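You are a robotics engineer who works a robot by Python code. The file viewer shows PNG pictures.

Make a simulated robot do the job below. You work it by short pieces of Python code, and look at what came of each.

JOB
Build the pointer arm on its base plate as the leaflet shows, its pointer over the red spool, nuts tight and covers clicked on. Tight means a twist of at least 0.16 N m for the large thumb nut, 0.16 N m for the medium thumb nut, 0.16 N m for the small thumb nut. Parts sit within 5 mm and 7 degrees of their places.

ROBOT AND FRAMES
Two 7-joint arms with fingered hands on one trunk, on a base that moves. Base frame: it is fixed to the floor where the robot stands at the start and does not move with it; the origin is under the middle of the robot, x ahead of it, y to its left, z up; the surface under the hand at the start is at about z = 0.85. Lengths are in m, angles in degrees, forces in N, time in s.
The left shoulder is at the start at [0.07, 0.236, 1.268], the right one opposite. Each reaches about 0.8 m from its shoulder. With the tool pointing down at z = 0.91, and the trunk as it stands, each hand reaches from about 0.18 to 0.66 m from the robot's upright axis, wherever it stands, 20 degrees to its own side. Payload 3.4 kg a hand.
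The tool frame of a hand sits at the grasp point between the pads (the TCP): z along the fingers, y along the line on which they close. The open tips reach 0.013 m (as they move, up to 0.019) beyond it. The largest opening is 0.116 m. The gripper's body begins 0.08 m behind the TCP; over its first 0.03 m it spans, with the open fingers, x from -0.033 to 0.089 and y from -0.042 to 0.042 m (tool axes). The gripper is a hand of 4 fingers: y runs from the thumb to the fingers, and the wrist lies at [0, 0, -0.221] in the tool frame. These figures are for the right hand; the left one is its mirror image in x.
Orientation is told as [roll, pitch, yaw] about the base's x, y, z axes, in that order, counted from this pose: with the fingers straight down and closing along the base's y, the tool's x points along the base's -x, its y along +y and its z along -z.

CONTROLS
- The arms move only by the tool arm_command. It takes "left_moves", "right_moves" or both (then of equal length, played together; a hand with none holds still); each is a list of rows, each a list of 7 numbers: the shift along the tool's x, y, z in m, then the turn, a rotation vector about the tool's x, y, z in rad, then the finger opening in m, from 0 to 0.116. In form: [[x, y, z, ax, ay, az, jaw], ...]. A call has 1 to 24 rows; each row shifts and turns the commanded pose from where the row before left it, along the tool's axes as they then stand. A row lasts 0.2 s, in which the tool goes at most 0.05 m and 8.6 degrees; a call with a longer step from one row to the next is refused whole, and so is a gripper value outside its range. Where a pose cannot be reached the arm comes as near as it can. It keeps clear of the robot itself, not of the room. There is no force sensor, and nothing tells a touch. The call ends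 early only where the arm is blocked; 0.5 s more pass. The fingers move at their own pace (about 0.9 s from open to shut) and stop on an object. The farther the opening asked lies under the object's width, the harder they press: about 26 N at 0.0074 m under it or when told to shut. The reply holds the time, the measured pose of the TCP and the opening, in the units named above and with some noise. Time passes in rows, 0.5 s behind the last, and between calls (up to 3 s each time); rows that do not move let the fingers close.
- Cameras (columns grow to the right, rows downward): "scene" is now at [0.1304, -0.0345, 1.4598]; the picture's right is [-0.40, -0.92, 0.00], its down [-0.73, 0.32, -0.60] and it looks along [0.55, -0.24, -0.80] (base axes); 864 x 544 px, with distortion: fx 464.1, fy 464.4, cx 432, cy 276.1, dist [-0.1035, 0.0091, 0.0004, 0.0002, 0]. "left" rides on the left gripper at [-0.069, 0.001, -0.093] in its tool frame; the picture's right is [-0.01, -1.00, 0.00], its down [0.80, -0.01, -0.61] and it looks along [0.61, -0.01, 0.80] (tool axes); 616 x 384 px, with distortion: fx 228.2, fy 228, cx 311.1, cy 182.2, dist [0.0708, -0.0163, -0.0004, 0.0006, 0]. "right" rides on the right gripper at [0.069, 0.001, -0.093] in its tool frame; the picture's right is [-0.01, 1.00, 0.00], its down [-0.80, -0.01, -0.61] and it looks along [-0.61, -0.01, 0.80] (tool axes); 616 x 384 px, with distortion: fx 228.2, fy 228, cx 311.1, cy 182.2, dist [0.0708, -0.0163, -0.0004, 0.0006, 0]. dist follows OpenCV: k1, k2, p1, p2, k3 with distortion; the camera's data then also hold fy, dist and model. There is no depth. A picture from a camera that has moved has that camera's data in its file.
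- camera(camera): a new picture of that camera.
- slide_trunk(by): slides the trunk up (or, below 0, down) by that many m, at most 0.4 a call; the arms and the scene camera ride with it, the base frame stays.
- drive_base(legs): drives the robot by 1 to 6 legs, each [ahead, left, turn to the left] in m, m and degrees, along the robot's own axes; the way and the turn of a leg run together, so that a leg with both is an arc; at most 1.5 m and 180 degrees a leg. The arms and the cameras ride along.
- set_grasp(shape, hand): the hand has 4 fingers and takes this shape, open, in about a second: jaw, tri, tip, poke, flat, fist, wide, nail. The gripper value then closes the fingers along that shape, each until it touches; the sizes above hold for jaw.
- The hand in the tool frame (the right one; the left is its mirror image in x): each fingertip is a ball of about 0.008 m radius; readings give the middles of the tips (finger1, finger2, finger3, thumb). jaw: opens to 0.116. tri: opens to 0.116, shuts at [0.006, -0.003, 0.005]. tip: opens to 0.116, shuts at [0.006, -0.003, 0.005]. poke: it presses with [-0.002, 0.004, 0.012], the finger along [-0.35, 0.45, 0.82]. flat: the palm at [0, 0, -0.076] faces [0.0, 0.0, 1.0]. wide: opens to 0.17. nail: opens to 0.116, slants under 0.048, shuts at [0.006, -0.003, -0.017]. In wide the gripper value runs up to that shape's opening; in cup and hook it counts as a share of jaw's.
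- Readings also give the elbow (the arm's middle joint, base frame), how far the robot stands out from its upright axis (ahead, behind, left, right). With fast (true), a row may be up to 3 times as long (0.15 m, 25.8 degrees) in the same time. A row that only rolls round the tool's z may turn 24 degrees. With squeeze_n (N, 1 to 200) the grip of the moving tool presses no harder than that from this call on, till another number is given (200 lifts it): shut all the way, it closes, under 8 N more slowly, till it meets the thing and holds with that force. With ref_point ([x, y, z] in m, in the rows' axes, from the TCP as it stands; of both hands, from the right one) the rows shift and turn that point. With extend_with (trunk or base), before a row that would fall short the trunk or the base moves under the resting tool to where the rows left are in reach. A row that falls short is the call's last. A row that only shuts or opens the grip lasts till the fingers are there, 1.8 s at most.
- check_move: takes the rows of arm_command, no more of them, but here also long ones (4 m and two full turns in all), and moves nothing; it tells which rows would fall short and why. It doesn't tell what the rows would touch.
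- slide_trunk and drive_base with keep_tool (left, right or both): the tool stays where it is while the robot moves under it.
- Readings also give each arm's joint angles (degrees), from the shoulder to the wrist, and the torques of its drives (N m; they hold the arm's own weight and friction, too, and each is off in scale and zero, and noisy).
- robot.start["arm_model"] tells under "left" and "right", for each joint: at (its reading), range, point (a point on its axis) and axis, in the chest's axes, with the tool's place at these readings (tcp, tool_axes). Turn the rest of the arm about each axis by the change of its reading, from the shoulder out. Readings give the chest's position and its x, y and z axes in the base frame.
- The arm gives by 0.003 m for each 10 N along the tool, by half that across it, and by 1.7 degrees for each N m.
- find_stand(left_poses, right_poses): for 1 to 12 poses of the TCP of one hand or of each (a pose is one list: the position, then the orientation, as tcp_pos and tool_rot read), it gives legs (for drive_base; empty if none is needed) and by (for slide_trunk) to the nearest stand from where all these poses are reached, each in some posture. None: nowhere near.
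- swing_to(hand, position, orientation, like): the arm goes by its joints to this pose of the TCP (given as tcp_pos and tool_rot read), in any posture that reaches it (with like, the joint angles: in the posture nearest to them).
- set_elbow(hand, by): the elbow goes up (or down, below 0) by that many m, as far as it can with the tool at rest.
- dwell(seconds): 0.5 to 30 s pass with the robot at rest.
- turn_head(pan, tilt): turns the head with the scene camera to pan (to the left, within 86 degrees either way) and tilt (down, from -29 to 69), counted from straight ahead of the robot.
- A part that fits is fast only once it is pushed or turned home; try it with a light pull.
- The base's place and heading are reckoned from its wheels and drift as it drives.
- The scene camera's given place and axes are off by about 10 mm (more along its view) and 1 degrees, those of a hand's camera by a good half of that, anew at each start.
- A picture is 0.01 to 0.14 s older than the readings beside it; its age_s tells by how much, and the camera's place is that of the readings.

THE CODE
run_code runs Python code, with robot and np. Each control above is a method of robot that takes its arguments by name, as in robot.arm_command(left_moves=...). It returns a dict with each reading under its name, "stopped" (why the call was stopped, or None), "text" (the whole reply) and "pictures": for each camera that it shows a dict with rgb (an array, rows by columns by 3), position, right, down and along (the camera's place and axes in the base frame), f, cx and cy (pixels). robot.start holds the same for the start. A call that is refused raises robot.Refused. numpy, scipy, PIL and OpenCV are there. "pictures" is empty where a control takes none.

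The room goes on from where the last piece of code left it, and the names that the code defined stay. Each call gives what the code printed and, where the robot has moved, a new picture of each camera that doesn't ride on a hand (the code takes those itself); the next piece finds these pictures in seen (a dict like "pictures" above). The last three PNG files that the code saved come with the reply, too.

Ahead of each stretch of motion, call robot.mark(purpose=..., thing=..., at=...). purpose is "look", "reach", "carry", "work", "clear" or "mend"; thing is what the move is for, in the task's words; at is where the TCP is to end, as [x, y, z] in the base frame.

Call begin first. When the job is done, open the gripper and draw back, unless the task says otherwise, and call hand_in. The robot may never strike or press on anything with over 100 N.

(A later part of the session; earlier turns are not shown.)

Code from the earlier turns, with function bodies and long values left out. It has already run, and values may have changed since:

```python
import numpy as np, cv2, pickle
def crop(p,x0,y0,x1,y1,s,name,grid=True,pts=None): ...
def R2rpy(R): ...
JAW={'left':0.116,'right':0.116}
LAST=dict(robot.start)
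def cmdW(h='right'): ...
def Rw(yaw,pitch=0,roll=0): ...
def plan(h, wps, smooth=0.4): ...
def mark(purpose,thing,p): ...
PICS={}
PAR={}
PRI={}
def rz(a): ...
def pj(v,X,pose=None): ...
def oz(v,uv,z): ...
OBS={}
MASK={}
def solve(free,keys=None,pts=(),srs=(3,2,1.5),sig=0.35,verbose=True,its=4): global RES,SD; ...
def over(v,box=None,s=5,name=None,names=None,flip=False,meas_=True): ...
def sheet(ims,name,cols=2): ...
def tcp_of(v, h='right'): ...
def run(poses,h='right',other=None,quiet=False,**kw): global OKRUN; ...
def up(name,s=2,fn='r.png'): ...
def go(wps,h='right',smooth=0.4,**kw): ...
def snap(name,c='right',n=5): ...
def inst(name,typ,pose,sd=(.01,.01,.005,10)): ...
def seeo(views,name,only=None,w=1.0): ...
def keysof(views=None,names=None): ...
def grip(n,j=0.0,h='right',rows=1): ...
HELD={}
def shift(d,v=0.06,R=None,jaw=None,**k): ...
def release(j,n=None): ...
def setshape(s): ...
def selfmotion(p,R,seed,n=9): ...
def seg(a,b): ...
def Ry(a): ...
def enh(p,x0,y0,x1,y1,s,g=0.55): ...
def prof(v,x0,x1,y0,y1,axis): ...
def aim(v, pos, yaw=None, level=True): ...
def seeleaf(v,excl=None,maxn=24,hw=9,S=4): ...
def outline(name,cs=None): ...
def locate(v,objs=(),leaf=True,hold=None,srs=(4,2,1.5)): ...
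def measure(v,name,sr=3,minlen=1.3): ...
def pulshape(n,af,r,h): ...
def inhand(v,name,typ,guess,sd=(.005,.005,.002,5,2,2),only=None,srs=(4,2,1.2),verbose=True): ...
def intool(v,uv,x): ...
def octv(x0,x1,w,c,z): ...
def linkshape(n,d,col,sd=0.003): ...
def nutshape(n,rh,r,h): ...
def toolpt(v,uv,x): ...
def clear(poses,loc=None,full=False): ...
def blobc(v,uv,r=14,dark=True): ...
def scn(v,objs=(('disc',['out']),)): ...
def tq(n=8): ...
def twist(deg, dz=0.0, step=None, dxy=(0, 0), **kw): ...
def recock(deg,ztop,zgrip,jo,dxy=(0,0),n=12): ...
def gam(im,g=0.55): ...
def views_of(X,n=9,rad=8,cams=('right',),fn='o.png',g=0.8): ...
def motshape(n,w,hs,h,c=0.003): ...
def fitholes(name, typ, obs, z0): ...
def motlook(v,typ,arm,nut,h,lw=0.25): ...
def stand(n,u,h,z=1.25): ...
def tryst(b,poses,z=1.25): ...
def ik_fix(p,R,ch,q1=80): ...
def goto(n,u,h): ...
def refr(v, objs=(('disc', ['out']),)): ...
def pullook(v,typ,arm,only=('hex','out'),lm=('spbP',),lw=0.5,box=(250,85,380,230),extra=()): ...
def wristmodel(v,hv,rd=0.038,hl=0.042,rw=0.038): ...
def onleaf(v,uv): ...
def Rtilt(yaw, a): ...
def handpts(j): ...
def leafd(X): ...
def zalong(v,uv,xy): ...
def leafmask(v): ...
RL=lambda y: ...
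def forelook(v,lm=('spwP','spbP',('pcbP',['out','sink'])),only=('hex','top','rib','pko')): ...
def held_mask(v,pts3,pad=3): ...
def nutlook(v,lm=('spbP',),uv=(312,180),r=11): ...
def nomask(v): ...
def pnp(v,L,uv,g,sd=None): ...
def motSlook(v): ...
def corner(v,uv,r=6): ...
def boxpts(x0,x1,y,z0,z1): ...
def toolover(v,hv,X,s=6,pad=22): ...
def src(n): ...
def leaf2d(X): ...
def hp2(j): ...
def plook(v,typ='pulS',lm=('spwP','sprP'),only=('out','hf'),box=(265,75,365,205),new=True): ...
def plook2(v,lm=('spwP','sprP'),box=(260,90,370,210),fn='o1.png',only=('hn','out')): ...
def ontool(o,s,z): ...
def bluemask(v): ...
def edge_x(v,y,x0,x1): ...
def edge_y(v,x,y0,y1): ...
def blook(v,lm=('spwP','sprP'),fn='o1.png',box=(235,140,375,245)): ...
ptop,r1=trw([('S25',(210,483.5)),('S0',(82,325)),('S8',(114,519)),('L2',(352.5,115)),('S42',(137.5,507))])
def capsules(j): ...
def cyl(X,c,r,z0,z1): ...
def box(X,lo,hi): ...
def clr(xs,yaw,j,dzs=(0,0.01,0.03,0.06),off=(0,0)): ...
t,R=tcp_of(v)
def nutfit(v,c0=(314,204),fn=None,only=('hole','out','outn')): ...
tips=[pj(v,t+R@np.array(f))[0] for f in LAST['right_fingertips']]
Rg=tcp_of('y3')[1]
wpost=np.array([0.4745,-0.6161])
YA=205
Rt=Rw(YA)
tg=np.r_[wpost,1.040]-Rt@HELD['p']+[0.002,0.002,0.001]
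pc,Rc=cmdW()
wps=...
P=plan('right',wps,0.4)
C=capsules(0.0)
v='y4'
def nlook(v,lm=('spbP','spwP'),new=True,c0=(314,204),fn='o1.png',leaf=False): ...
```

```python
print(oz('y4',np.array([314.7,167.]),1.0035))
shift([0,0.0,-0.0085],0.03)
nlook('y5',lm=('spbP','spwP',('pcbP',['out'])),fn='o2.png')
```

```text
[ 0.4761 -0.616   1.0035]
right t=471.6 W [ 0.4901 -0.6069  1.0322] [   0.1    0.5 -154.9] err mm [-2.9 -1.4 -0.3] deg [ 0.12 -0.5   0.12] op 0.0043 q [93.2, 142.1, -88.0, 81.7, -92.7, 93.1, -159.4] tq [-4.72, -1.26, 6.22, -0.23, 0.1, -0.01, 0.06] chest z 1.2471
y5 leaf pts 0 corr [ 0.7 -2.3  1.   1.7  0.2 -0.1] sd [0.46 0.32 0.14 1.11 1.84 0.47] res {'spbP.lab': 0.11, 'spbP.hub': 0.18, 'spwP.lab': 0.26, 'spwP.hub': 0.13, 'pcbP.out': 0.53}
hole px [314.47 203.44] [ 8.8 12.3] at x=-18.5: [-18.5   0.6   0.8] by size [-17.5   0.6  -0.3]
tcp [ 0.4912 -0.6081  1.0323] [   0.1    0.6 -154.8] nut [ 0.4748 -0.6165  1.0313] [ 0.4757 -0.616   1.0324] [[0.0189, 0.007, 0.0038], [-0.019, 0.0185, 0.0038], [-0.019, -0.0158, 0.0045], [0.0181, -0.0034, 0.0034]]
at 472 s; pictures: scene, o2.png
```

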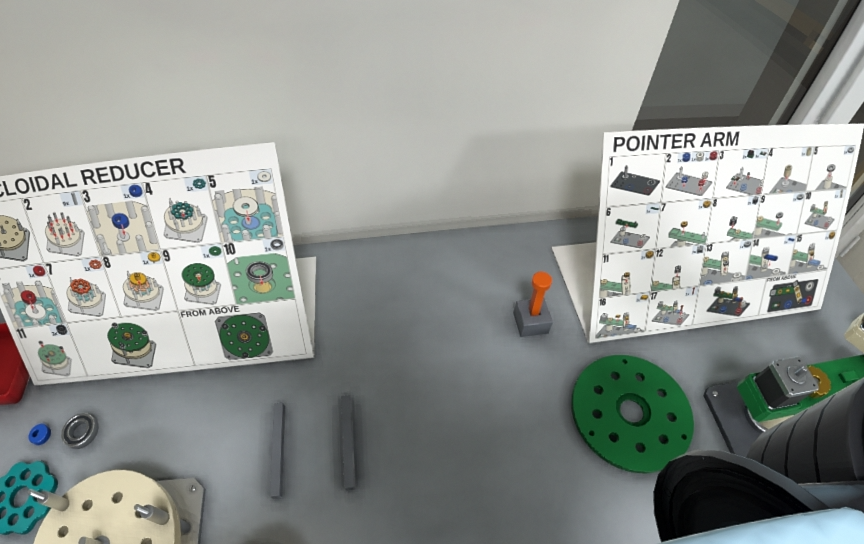

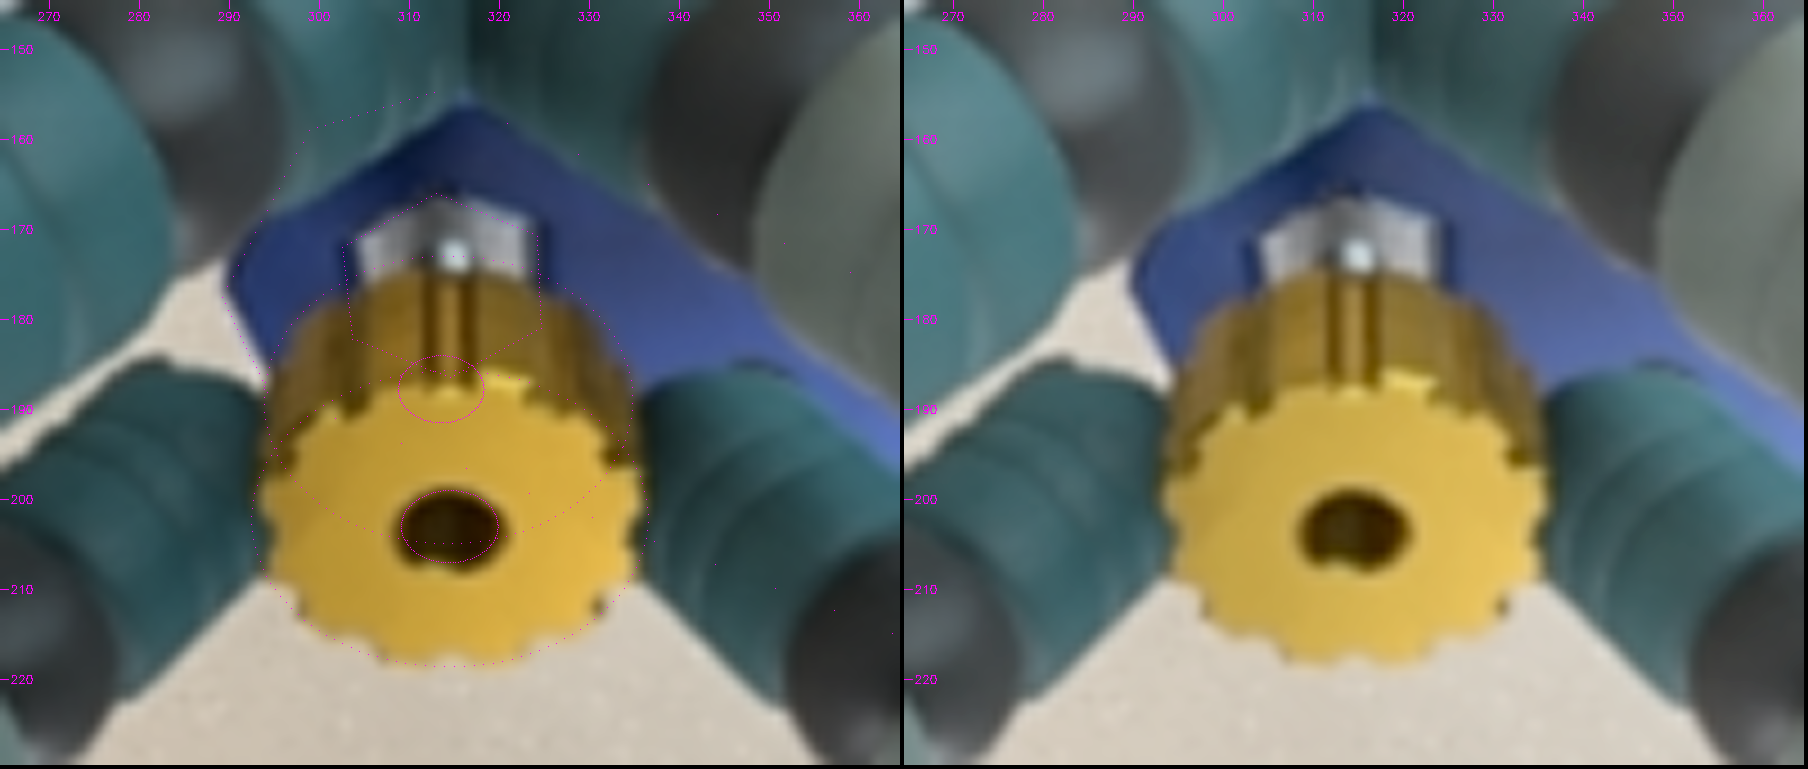

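```python
shift([0.0003,0.0002,-0.006],0.02)
nlook('y6',lm=('spbP','spwP',('pcbP',['out'])),fn='o1.png')
```

```text
right t=472.6 W [ 0.491  -0.6066  1.0262] [   0.1    0.5 -154.9] err mm [-2.2 -1.2 -0.3] deg [ 0.12 -0.5   0.12] op 0.0043 q [93.6, 142.1, -89.1, 81.8, -92.9, 92.3, -159.3] tq [-4.88, -1.17, 6.31, 0.07, 0.11, 0.01, 0.08] chest z 1.2471
y6 leaf pts 0 corr [-0.1 -1.9 -0.8  1.8  0.4  1.2] sd [0.45 0.31 0.14 1.08 1.84 0.46] res {'spbP.lab': 0.1, 'spbP.hub': 0.23, 'spwP.lab': 0.27, 'spwP.hub': 0.17, 'pcbP.out': 0.52}
hole px [314.47 203.45] [ 8.8 12.4] at x=-18.5: [-18.5   0.6   0.8] by size [-17.5   0.6  -0.2]
tcp [ 0.4911 -0.6078  1.0258] [   0.1    0.6 -154.8] nut [ 0.4747 -0.6163  1.0248] [ 0.4756 -0.6158  1.0259] [[0.0189, 0.007, 0.0038], [-0.019, 0.0185, 0.0038], [-0.019, -0.0158, 0.0045], [0.0181, -0.0034, 0.0034]]
at 473 s; pictures: scene, o1.png
```

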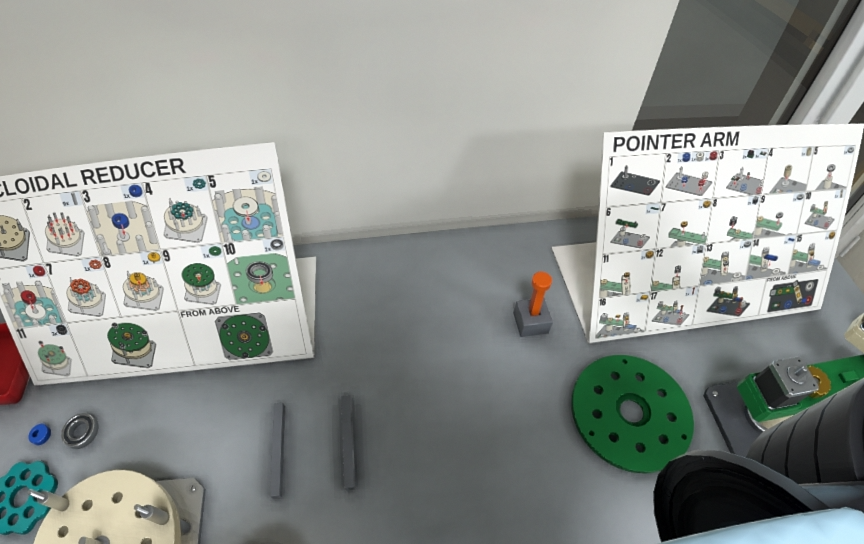

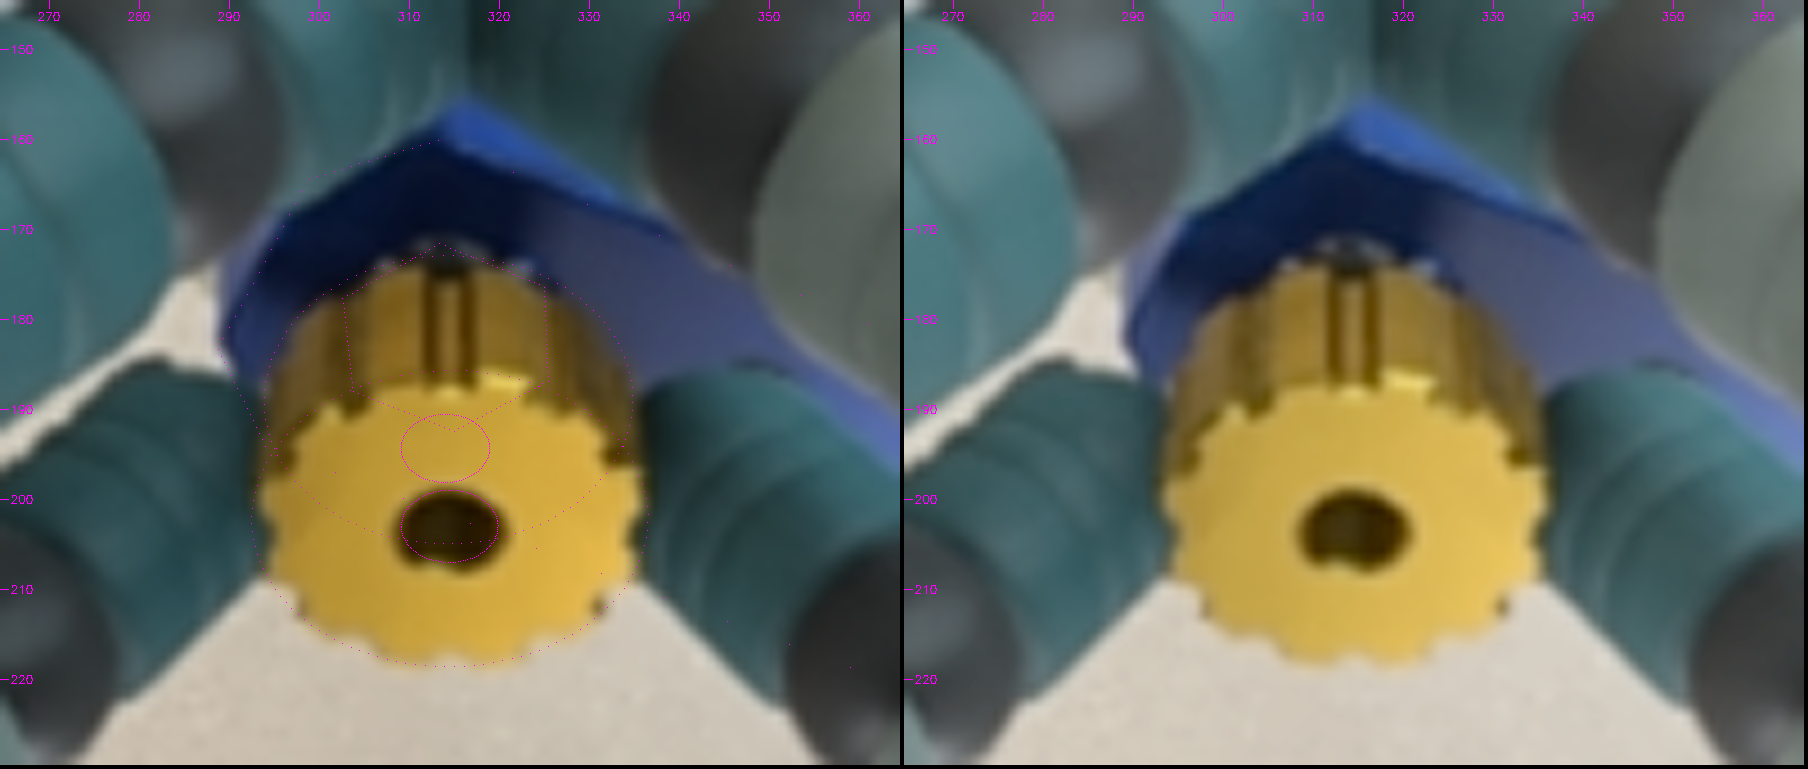

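```python
shift([0,0,-0.0045],0.02)
nlook('y7',lm=('spbP','spwP',('pcbP',['out'])),fn='o2.png')
```

```text
right t=473.5 W [ 0.4897 -0.6068  1.0227] [   0.1    0.5 -154.9] err mm [-3.5 -1.4  0.7] deg [ 0.12 -0.5   0.12] op 0.0043 q [93.8, 142.2, -89.7, 82.0, -93.0, 91.8, -159.3] tq [-4.5, -1.15, 5.45, 0.71, 0.42, 0.03, 0.06] chest z 1.2472
y7 leaf pts 0 corr [ 0.5 -2.9  0.8  1.6  0.   0.3] sd [0.44 0.34 0.13 1.2  1.84 0.48] res {'spbP.lab': 0.1, 'spbP.hub': 0.23, 'spwP.lab': 0.27, 'spwP.hub': 0.17, 'pcbP.out': 0.55}
hole px [314.79 204.09] [ 8.7 12.3] at x=-18.5: [-18.5   0.8   0.3] by size [-18.4   0.7   0.2]
tcp [ 0.4907 -0.6075  1.0221] [   0.2    0.5 -154.8] nut [ 0.4743 -0.616   1.0217] [ 0.4744 -0.616   1.0217] [[0.0189, 0.007, 0.0038], [-0.019, 0.0185, 0.0038], [-0.019, -0.0158, 0.0045], [0.0181, -0.0034, 0.0034]]
at 474 s; pictures: scene, o2.png
```

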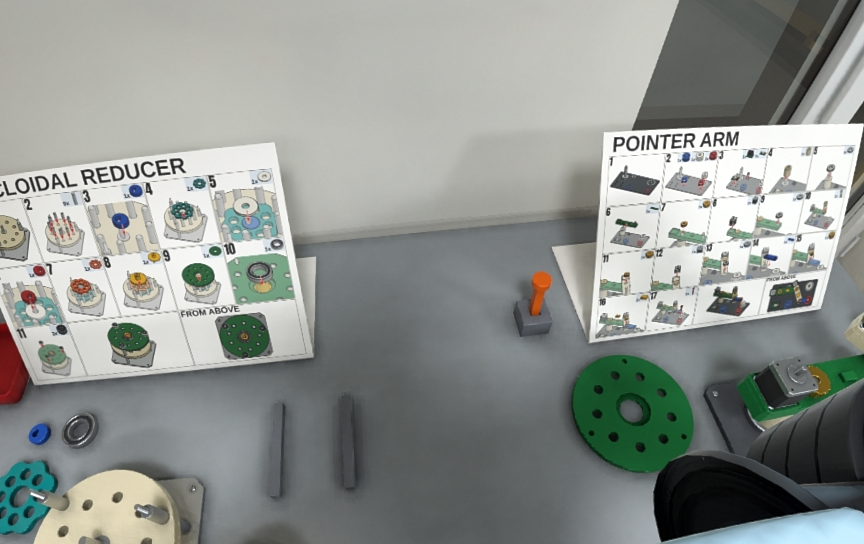

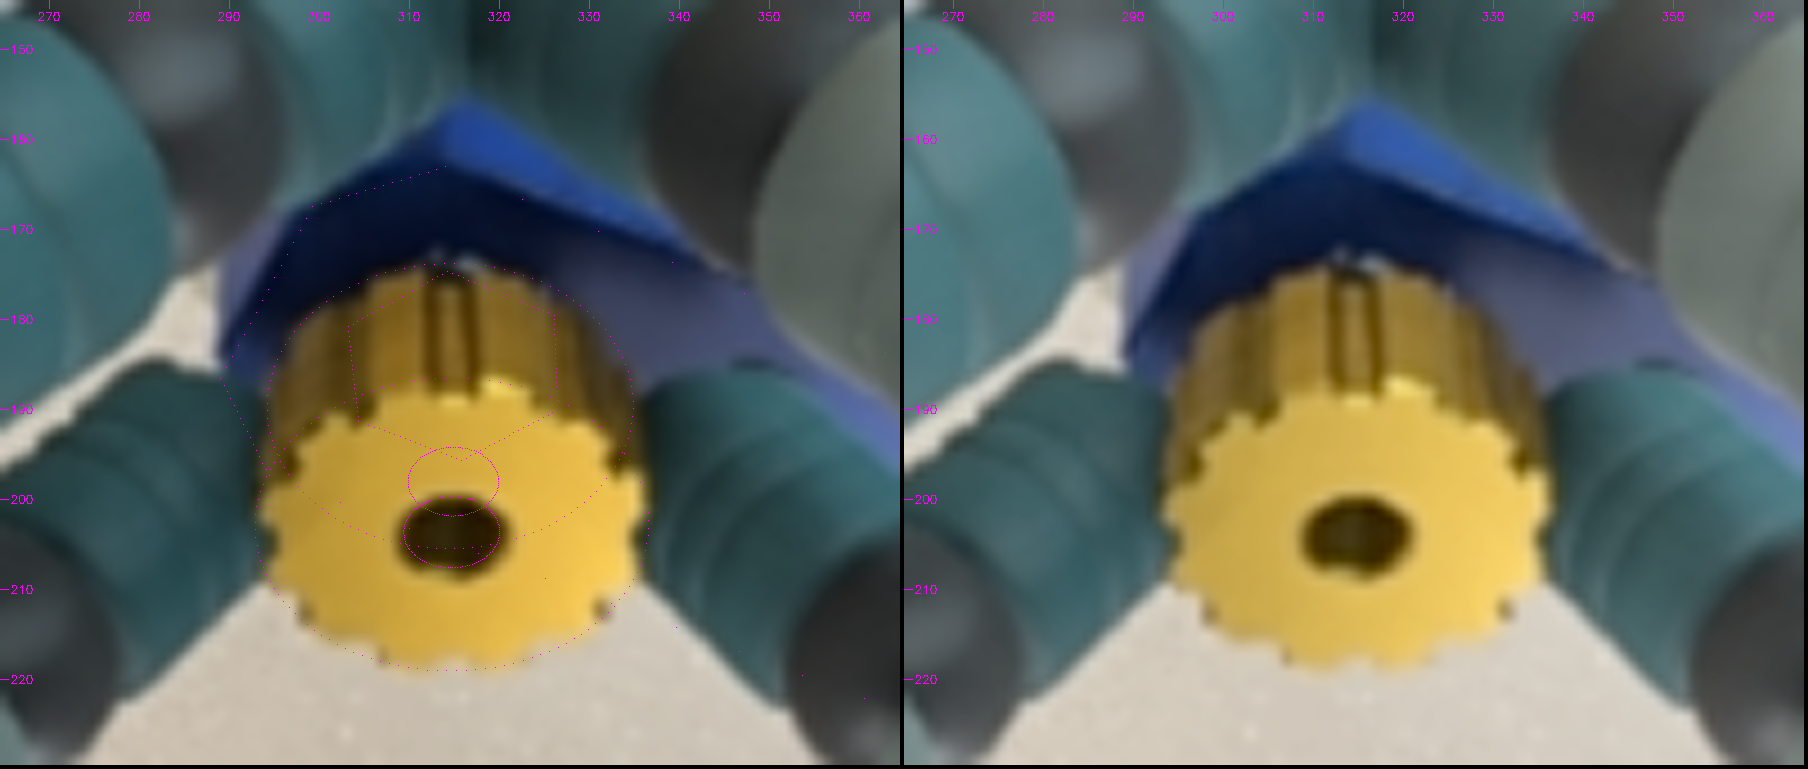

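```python
NL=np.array([-0.0185,0.0007,0.0])
def orbposes(deg,dz,step,jaw=None,p0=None,R0=None,dxy=(0,0)):
    if p0 is None:p0,R0=cmdW()
    c=p0+R0@NL;n=int(np.ceil(abs(deg)/step));P=[]
    for k in range(1,n+1):
        R=R0@rz(deg*k/n);P.append((c+np.array([dxy[0],dxy[1],-dz])*k/n-R@NL,R,JAW['right'] if jaw is None else jaw))
    return P
mark('work','small thumb nut',cmdW()[0]-[0,0,0.004])
run(orbposes(160,0.0006,8.4))
TOT=160
nlook('y8',lm=('spwP','sprP'),leaf=True,fn='o1.png');up('y8',2,'p1.png')
```

```text
right t=478.1 W [ 0.4605 -0.6285  1.022 ] [-0.3 -0.4 45.2] err mm [-3.7 -1.1  0.6] deg [ 0.07 -0.49  0.22] op 0.0043 q [98.8, 142.1, -88.2, 75.0, -98.1, 94.8, -6.6] tq [-5.86, -2.29, 5.65, 0.34, 0.14, 0.17, 0.15] chest z 1.2493
y8 leaf pts 2 corr [-1.2 -0.6 -1.2  1.6 -1.8  1.5] sd [0.34 0.32 0.42 1.35 1.64 0.73] res {'spwP.lab': 0.13, 'spwP.hub': 0.09, 'sprP.lab': 0.13, 'sprP.hub': 0.14}
hole px [314.28 203.28] [ 8.4 11.5] at x=-18.5: [-18.5   0.5   1. ] by size [-16.6   0.4  -1.4]
tcp [ 0.4613 -0.6286  1.0209] [-0.3 -0.3 45.3] nut [ 0.4739 -0.6151  1.02  ] [ 0.4727 -0.6165  1.0224] [[0.0189, 0.007, 0.0038], [-0.019, 0.0185, 0.0038], [-0.019, -0.0158, 0.0045], [0.0181, -0.0034, 0.0034]]
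at 478 s; pictures: scene, o1.png, p1.png
```

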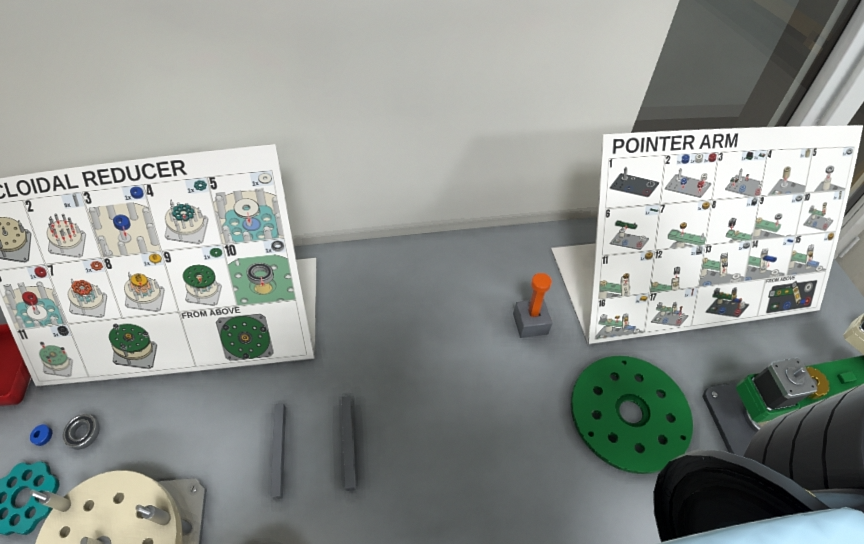

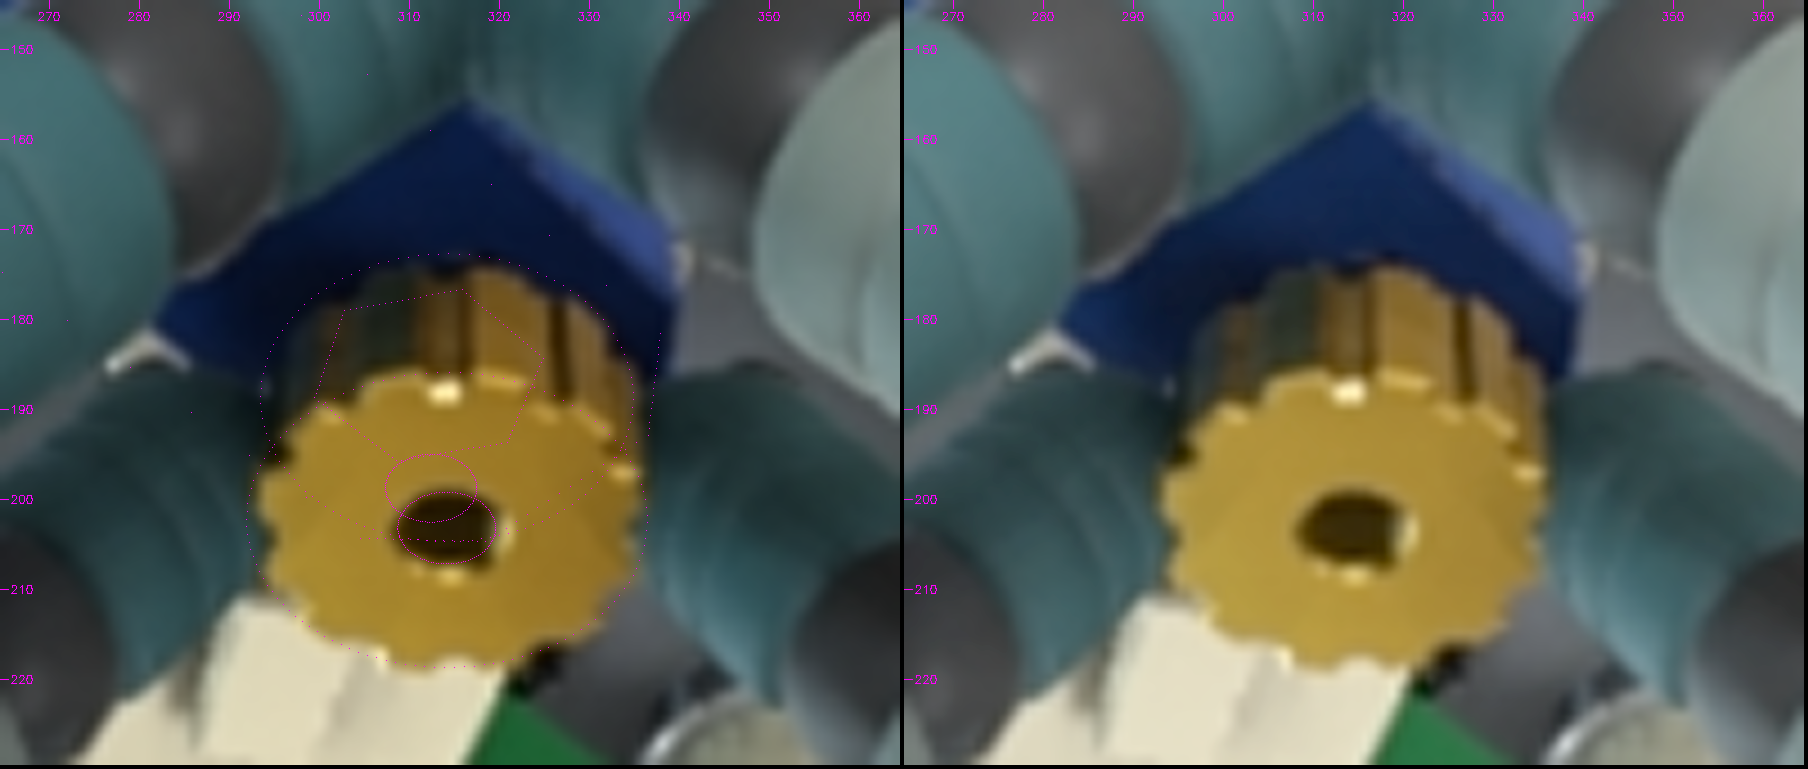

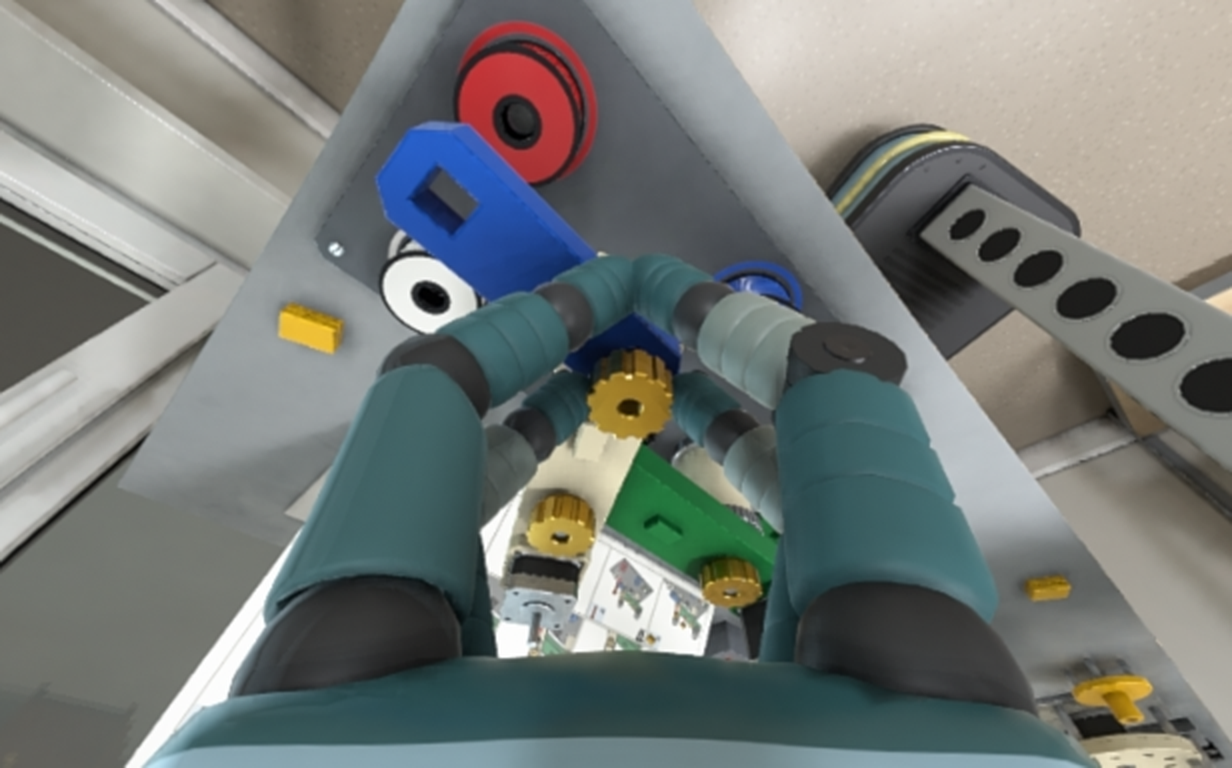

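```python
run(orbposes(165,0.0005,14),fast=True);TOT+=165
nlook('y9',lm=('spbP','spwP'),leaf=False,fn='o2.png');up('y9',2,'p2.png')
```

```text
right t=481.2 W [ 0.4831 -0.5998  1.0216] [   0.3   -0.1 -119.8] err mm [-2.3 -2.4  0.7] deg [-0.24 -0.21  0.22] op 0.0043 q [110.8, 144.3, -86.5, 85.0, -108.6, 103.3, 163.9] tq [-5.34, -4.74, 5.56, 1.35, 0.25, 0.09, 0.12] chest z 1.2506
y9 leaf pts 0 corr [ 0.4 -0.5  1.2 -0.7 -0.6 -2.1] sd [0.46 0.43 0.22 1.75 1.86 0.6 ] res {'spbP.lab': 0.08, 'spbP.hub': 0.19, 'spwP.lab': 0.32, 'spwP.hub': 0.06}
hole px [314.55 204.42] [ 8.7 12.1] at x=-18.5: [-18.5   0.7   0. ] by size [-20.2   0.6   1.7]
tcp [ 0.4831 -0.5994  1.021 ] [   0.5    0.  -119.8] nut [ 0.4745 -0.6158  1.021 ] [ 0.4737 -0.6172  1.0193] [[0.0189, 0.007, 0.0038], [-0.019, 0.0185, 0.0038], [-0.0192, -0.0166, 0.0038], [0.0181, -0.0034, 0.0034]]
at 481 s; pictures: scene, o2.png, p2.png
```

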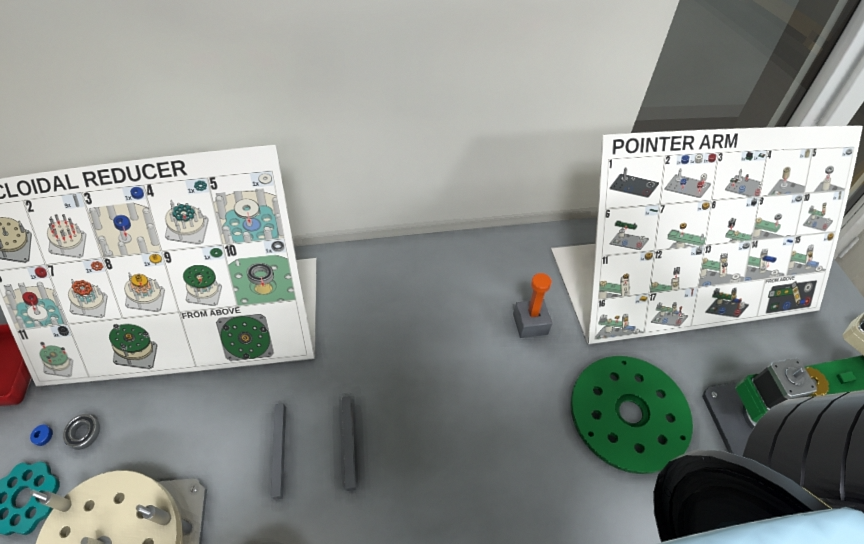

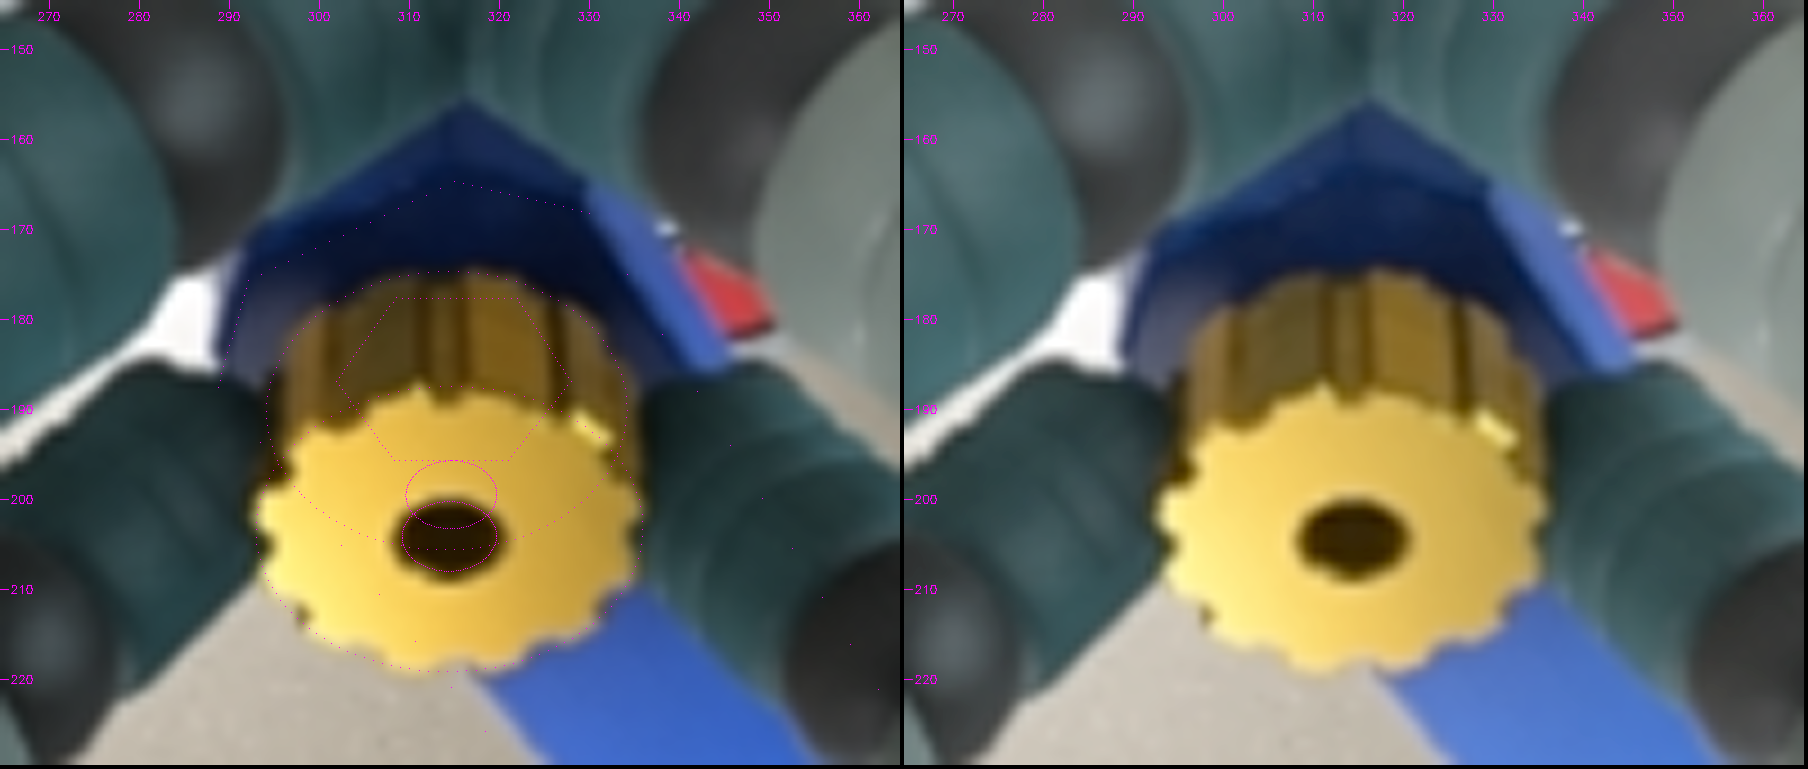

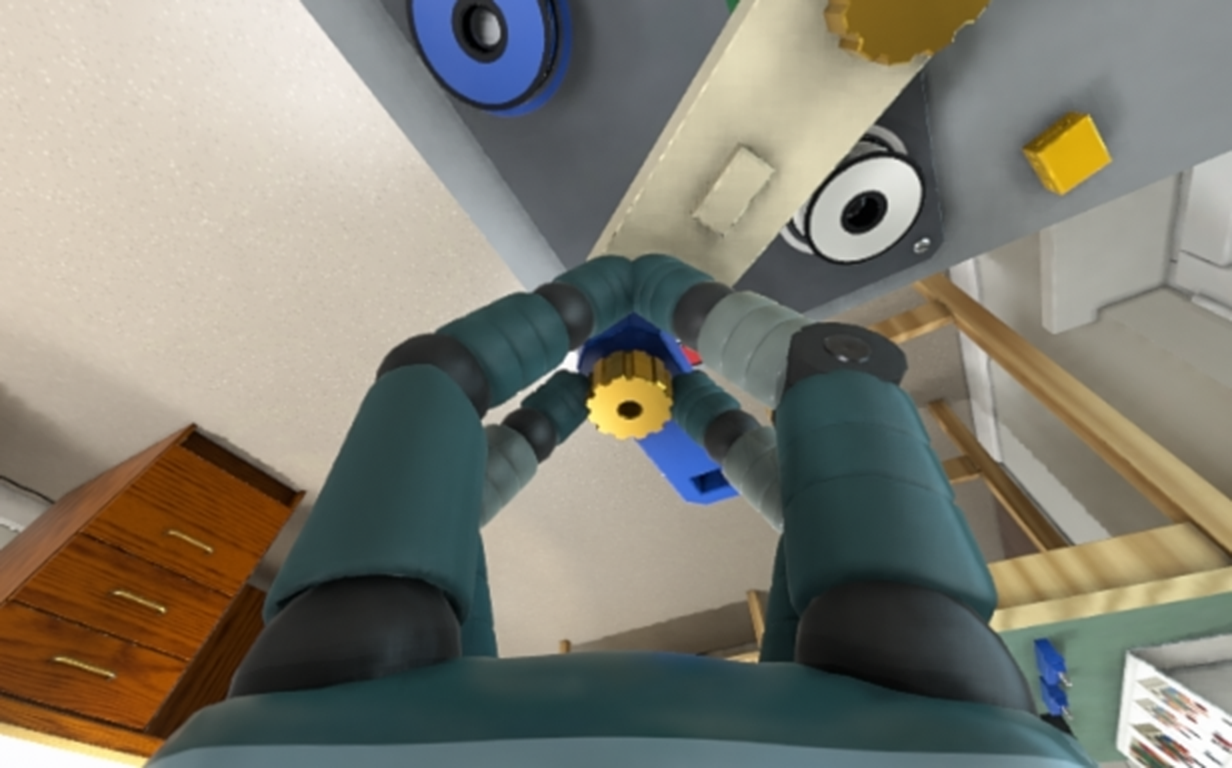

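```python
def nrecock(deg,zgrip,n=14,jo=0.04,dxy=(0,0)):
    release(jo);p0,R0=cmdW();c=p0+R0@NL;k=int(np.ceil(deg/23));P=[]
    for i in range(1,k+1):
        R=R0@rz(-deg*i/k);cc=np.r_[c[:2]+np.array(dxy)*i/k,zgrip+(0.002 if i<k else 0.0005)];P.append((cc-R@NL,R,jo))
    P.append((np.r_[cc[:2],zgrip]-R@NL,R,0.034))
    run(P,fast=True)
    if OKRUN:grip(n)
nrecock(330,1.0229)
if OKRUN:
    nlook('y10',lm=('spbP','spwP'),fn='o1.png')
```

```text
right t=486.2 W [ 0.4898 -0.6065  1.0233] [   0.4    0.2 -149.6] err mm [-2.6 -2.5  0.4] deg [-0.25 -0.37  0.42] op 0.0348 q [96.3, 142.5, -90.0, 82.4, -95.3, 92.7, -164.5] tq [-4.82, -1.61, 6.39, 0.05, 0.05, 0.16, 0.13] chest z 1.2532
right t=488.5 W [ 0.4899 -0.6062  1.0232] [   0.3    0.3 -149.7] err mm [-2.6 -2.3  0.3] deg [-0.11 -0.41  0.32] op 0.0037 q [96.3, 142.5, -90.0, 82.3, -95.3, 92.8, -164.4] tq [-5.14, -1.96, 6.49, 0.01, 0.09, 0.08, 0.06] chest z 1.2532
 tips [[0.0194, 0.006, 0.0048], [-0.0189, 0.0195, 0.0045], [-0.0193, -0.0173, 0.0055], [0.0177, -0.0035, 0.0048]]
y10 leaf pts 0 corr [ 0.3 -3.1  1.6  0.4  0.1 -1.2] sd [0.45 0.45 0.14 1.69 1.85 0.54] res {'spbP.lab': 0.1, 'spbP.hub': 0.23, 'spwP.lab': 0.31, 'spwP.hub': 0.15}
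hole px [314.3  202.87] [ 8.6 12.2] at x=-18.5: [-18.5   0.5   1.3] by size [-19.3   0.3   2.2]
tcp [ 0.4905 -0.6066  1.0227] [   0.3    0.4 -149.7] nut [ 0.4748 -0.6164  1.0212] [ 0.474  -0.6166  1.0204] [[0.0194, 0.006, 0.0048], [-0.0189, 0.0195, 0.0045], [-0.0193, -0.0173, 0.0055], [0.0177, -0.0035, 0.0048]]
at 488 s; pictures: scene, o1.png
```

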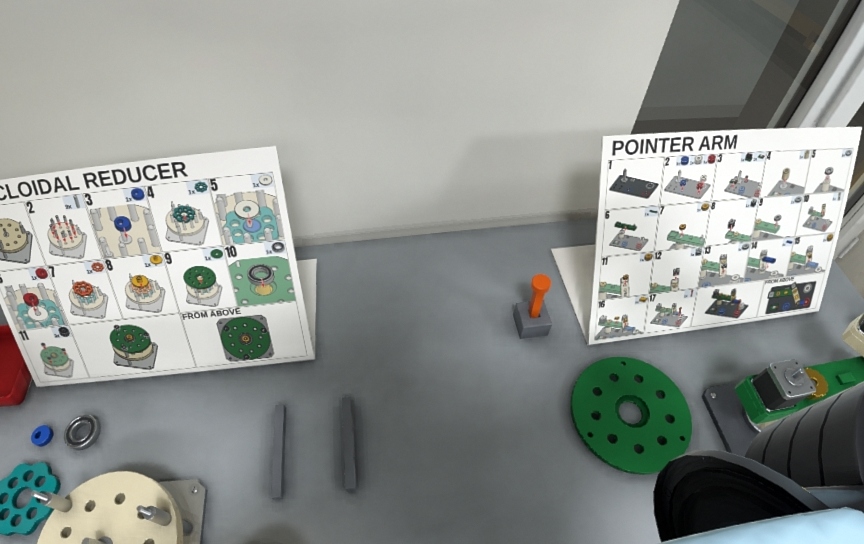

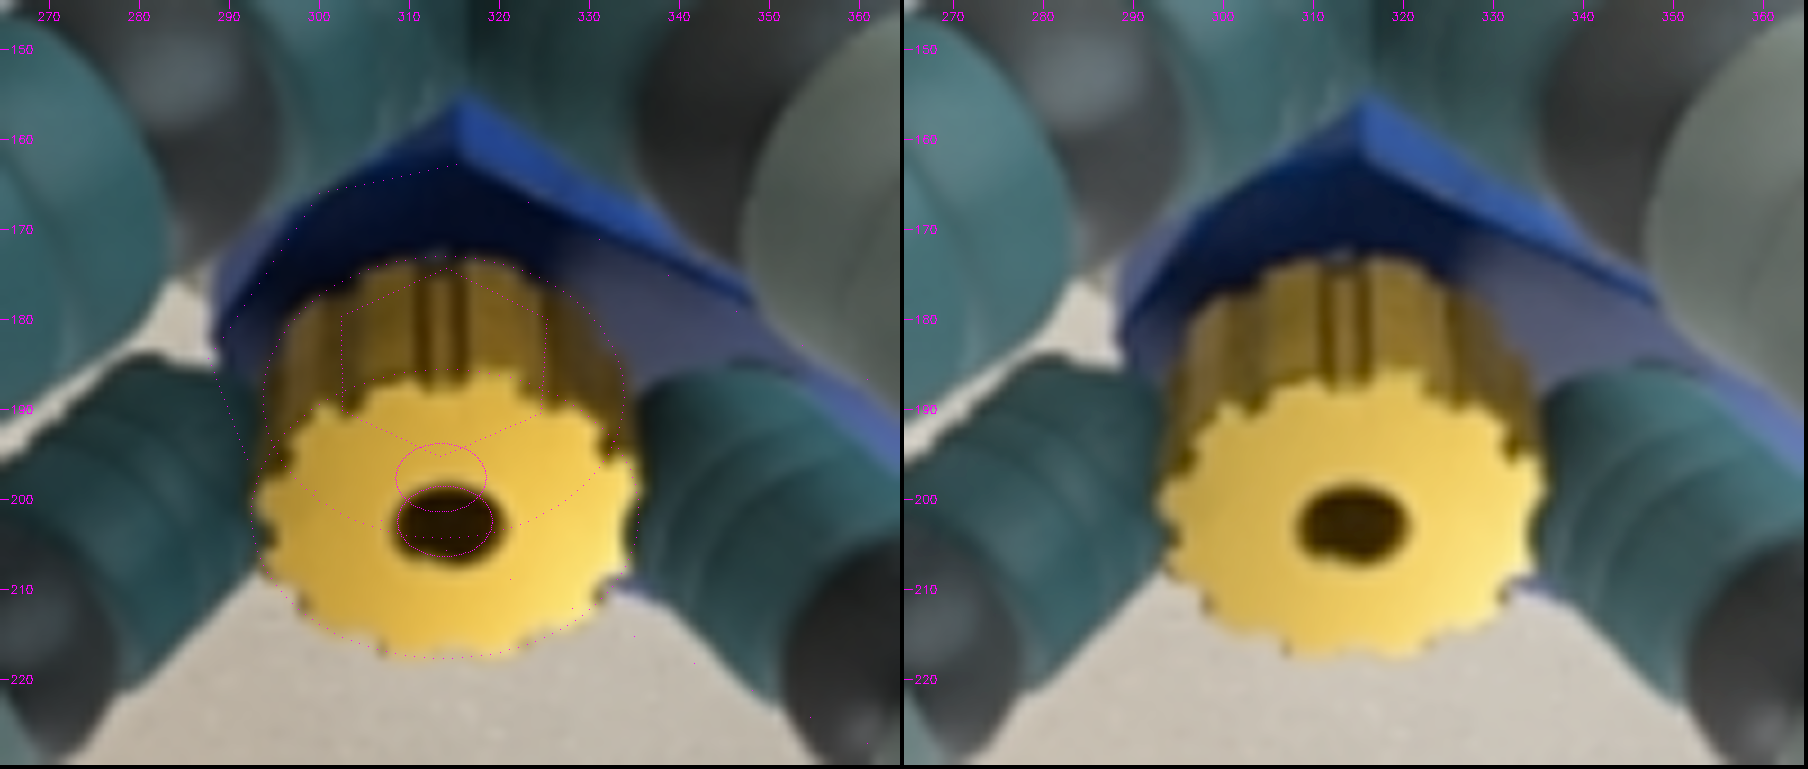

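```python
run(orbposes(330,0.0011,14),fast=True);TOT+=330
snap('y11');nutfit('y11')
if OKRUN:nrecock(330,1.0215)
if OKRUN:
    snap('y12');nutfit('y12')
    run(orbposes(330,0.0011,14),fast=True);TOT+=330
    nlook('y13',lm=('spbP','spwP'),fn='o2.png')
    sheet([gam(crop(PICS[v],275,150,355,230,7,None),0.8) for v in ('y11','y12','y13')],'p2.png',3)
print(TOT)
```

```text
right t=494.0 W [ 0.4828 -0.5978  1.0224] [   0.4    0.  -120. ] err mm [-2.6 -0.4  0.6] deg [-0.2  -0.35  0.02] op 0.0038 q [108.6, 144.3, -86.6, 85.2, -106.5, 102.3, 164.8] tq [-4.51, -4.54, 5.85, 1.32, 0.28, 0.02, 0.14] chest z 1.2493
hole px [314.29 203.26] [ 8.7 11.8] at x=-18.5: [-18.5   0.5   1. ] by size [-18.9   0.4   1.3]
right t=499.0 W [ 0.4911 -0.6065  1.0233] [   0.4    0.2 -149.7] err mm [-1.3 -2.6  1.8] deg [-0.25 -0.37  0.32] op 0.0336 q [94.8, 142.5, -89.5, 82.5, -94.2, 92.4, -164.3] tq [-5.69, -1.21, 6.48, 0.17, 0.18, 0.15, 0.11] chest z 1.2481
right t=504.1 W [ 0.4915 -0.6063  1.0234] [   0.4    0.2 -149.7] err mm [-0.9 -2.3  1.9] deg [-0.25 -0.37  0.32] op 0.0088 q [94.8, 142.5, -89.5, 82.5, -94.1, 92.4, -164.2] tq [-5.18, -1.16, 6.45, 0.09, 0.06, 0.04, 0.09] chest z 1.2481
 tips [[0.0193, 0.0049, 0.0028], [-0.0196, 0.0181, 0.004], [-0.0187, -0.0168, 0.0041], [0.0177, -0.0051, 0.0028]]
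hole px [313.33 202.62] [ 8.5 12.2] at x=-18.5: [-18.5  -0.    1.5] by size [-18.7  -0.2   1.7]
right t=510.1 W [ 0.4817 -0.599   1.023 ] [   0.3    0.  -119.8] err mm [-3.7 -1.6  2.6] deg [-0.15 -0.26  0.22] op 0.0088 q [108.7, 144.1, -86.4, 84.9, -106.8, 102.6, 164.4] tq [-5.07, -3.7, 6.59, 1.55, -0.05, -0.03, 0.14] chest z 1.2481
y13 leaf pts 0 corr [ 0.8 -0.6 -0.3 -0.3 -0.5 -0.9] sd [0.46 0.43 0.22 1.75 1.86 0.61] res {'spbP.lab': 0.05, 'spbP.hub': 0.14, 'spwP.lab': 0.33, 'spwP.hub': 0.08}
hole px [313.54 202.65] [ 8.7 12. ] at x=-18.5: [-18.5   0.1   1.5] by size [-18.9  -0.1   1.9]
tcp [ 0.4836 -0.5994  1.0227] [   0.3   -0.1 -119.8] nut [ 0.4745 -0.6155  1.0212] [ 0.4741 -0.6158  1.0209] [[0.0193, 0.0049, 0.0028], [-0.0196, 0.0181, 0.004], [-0.0187, -0.0168, 0.0041], [0.0177, -0.0051, 0.0028]]
985
at 510 s; pictures: scene, o2.png, p2.png
```

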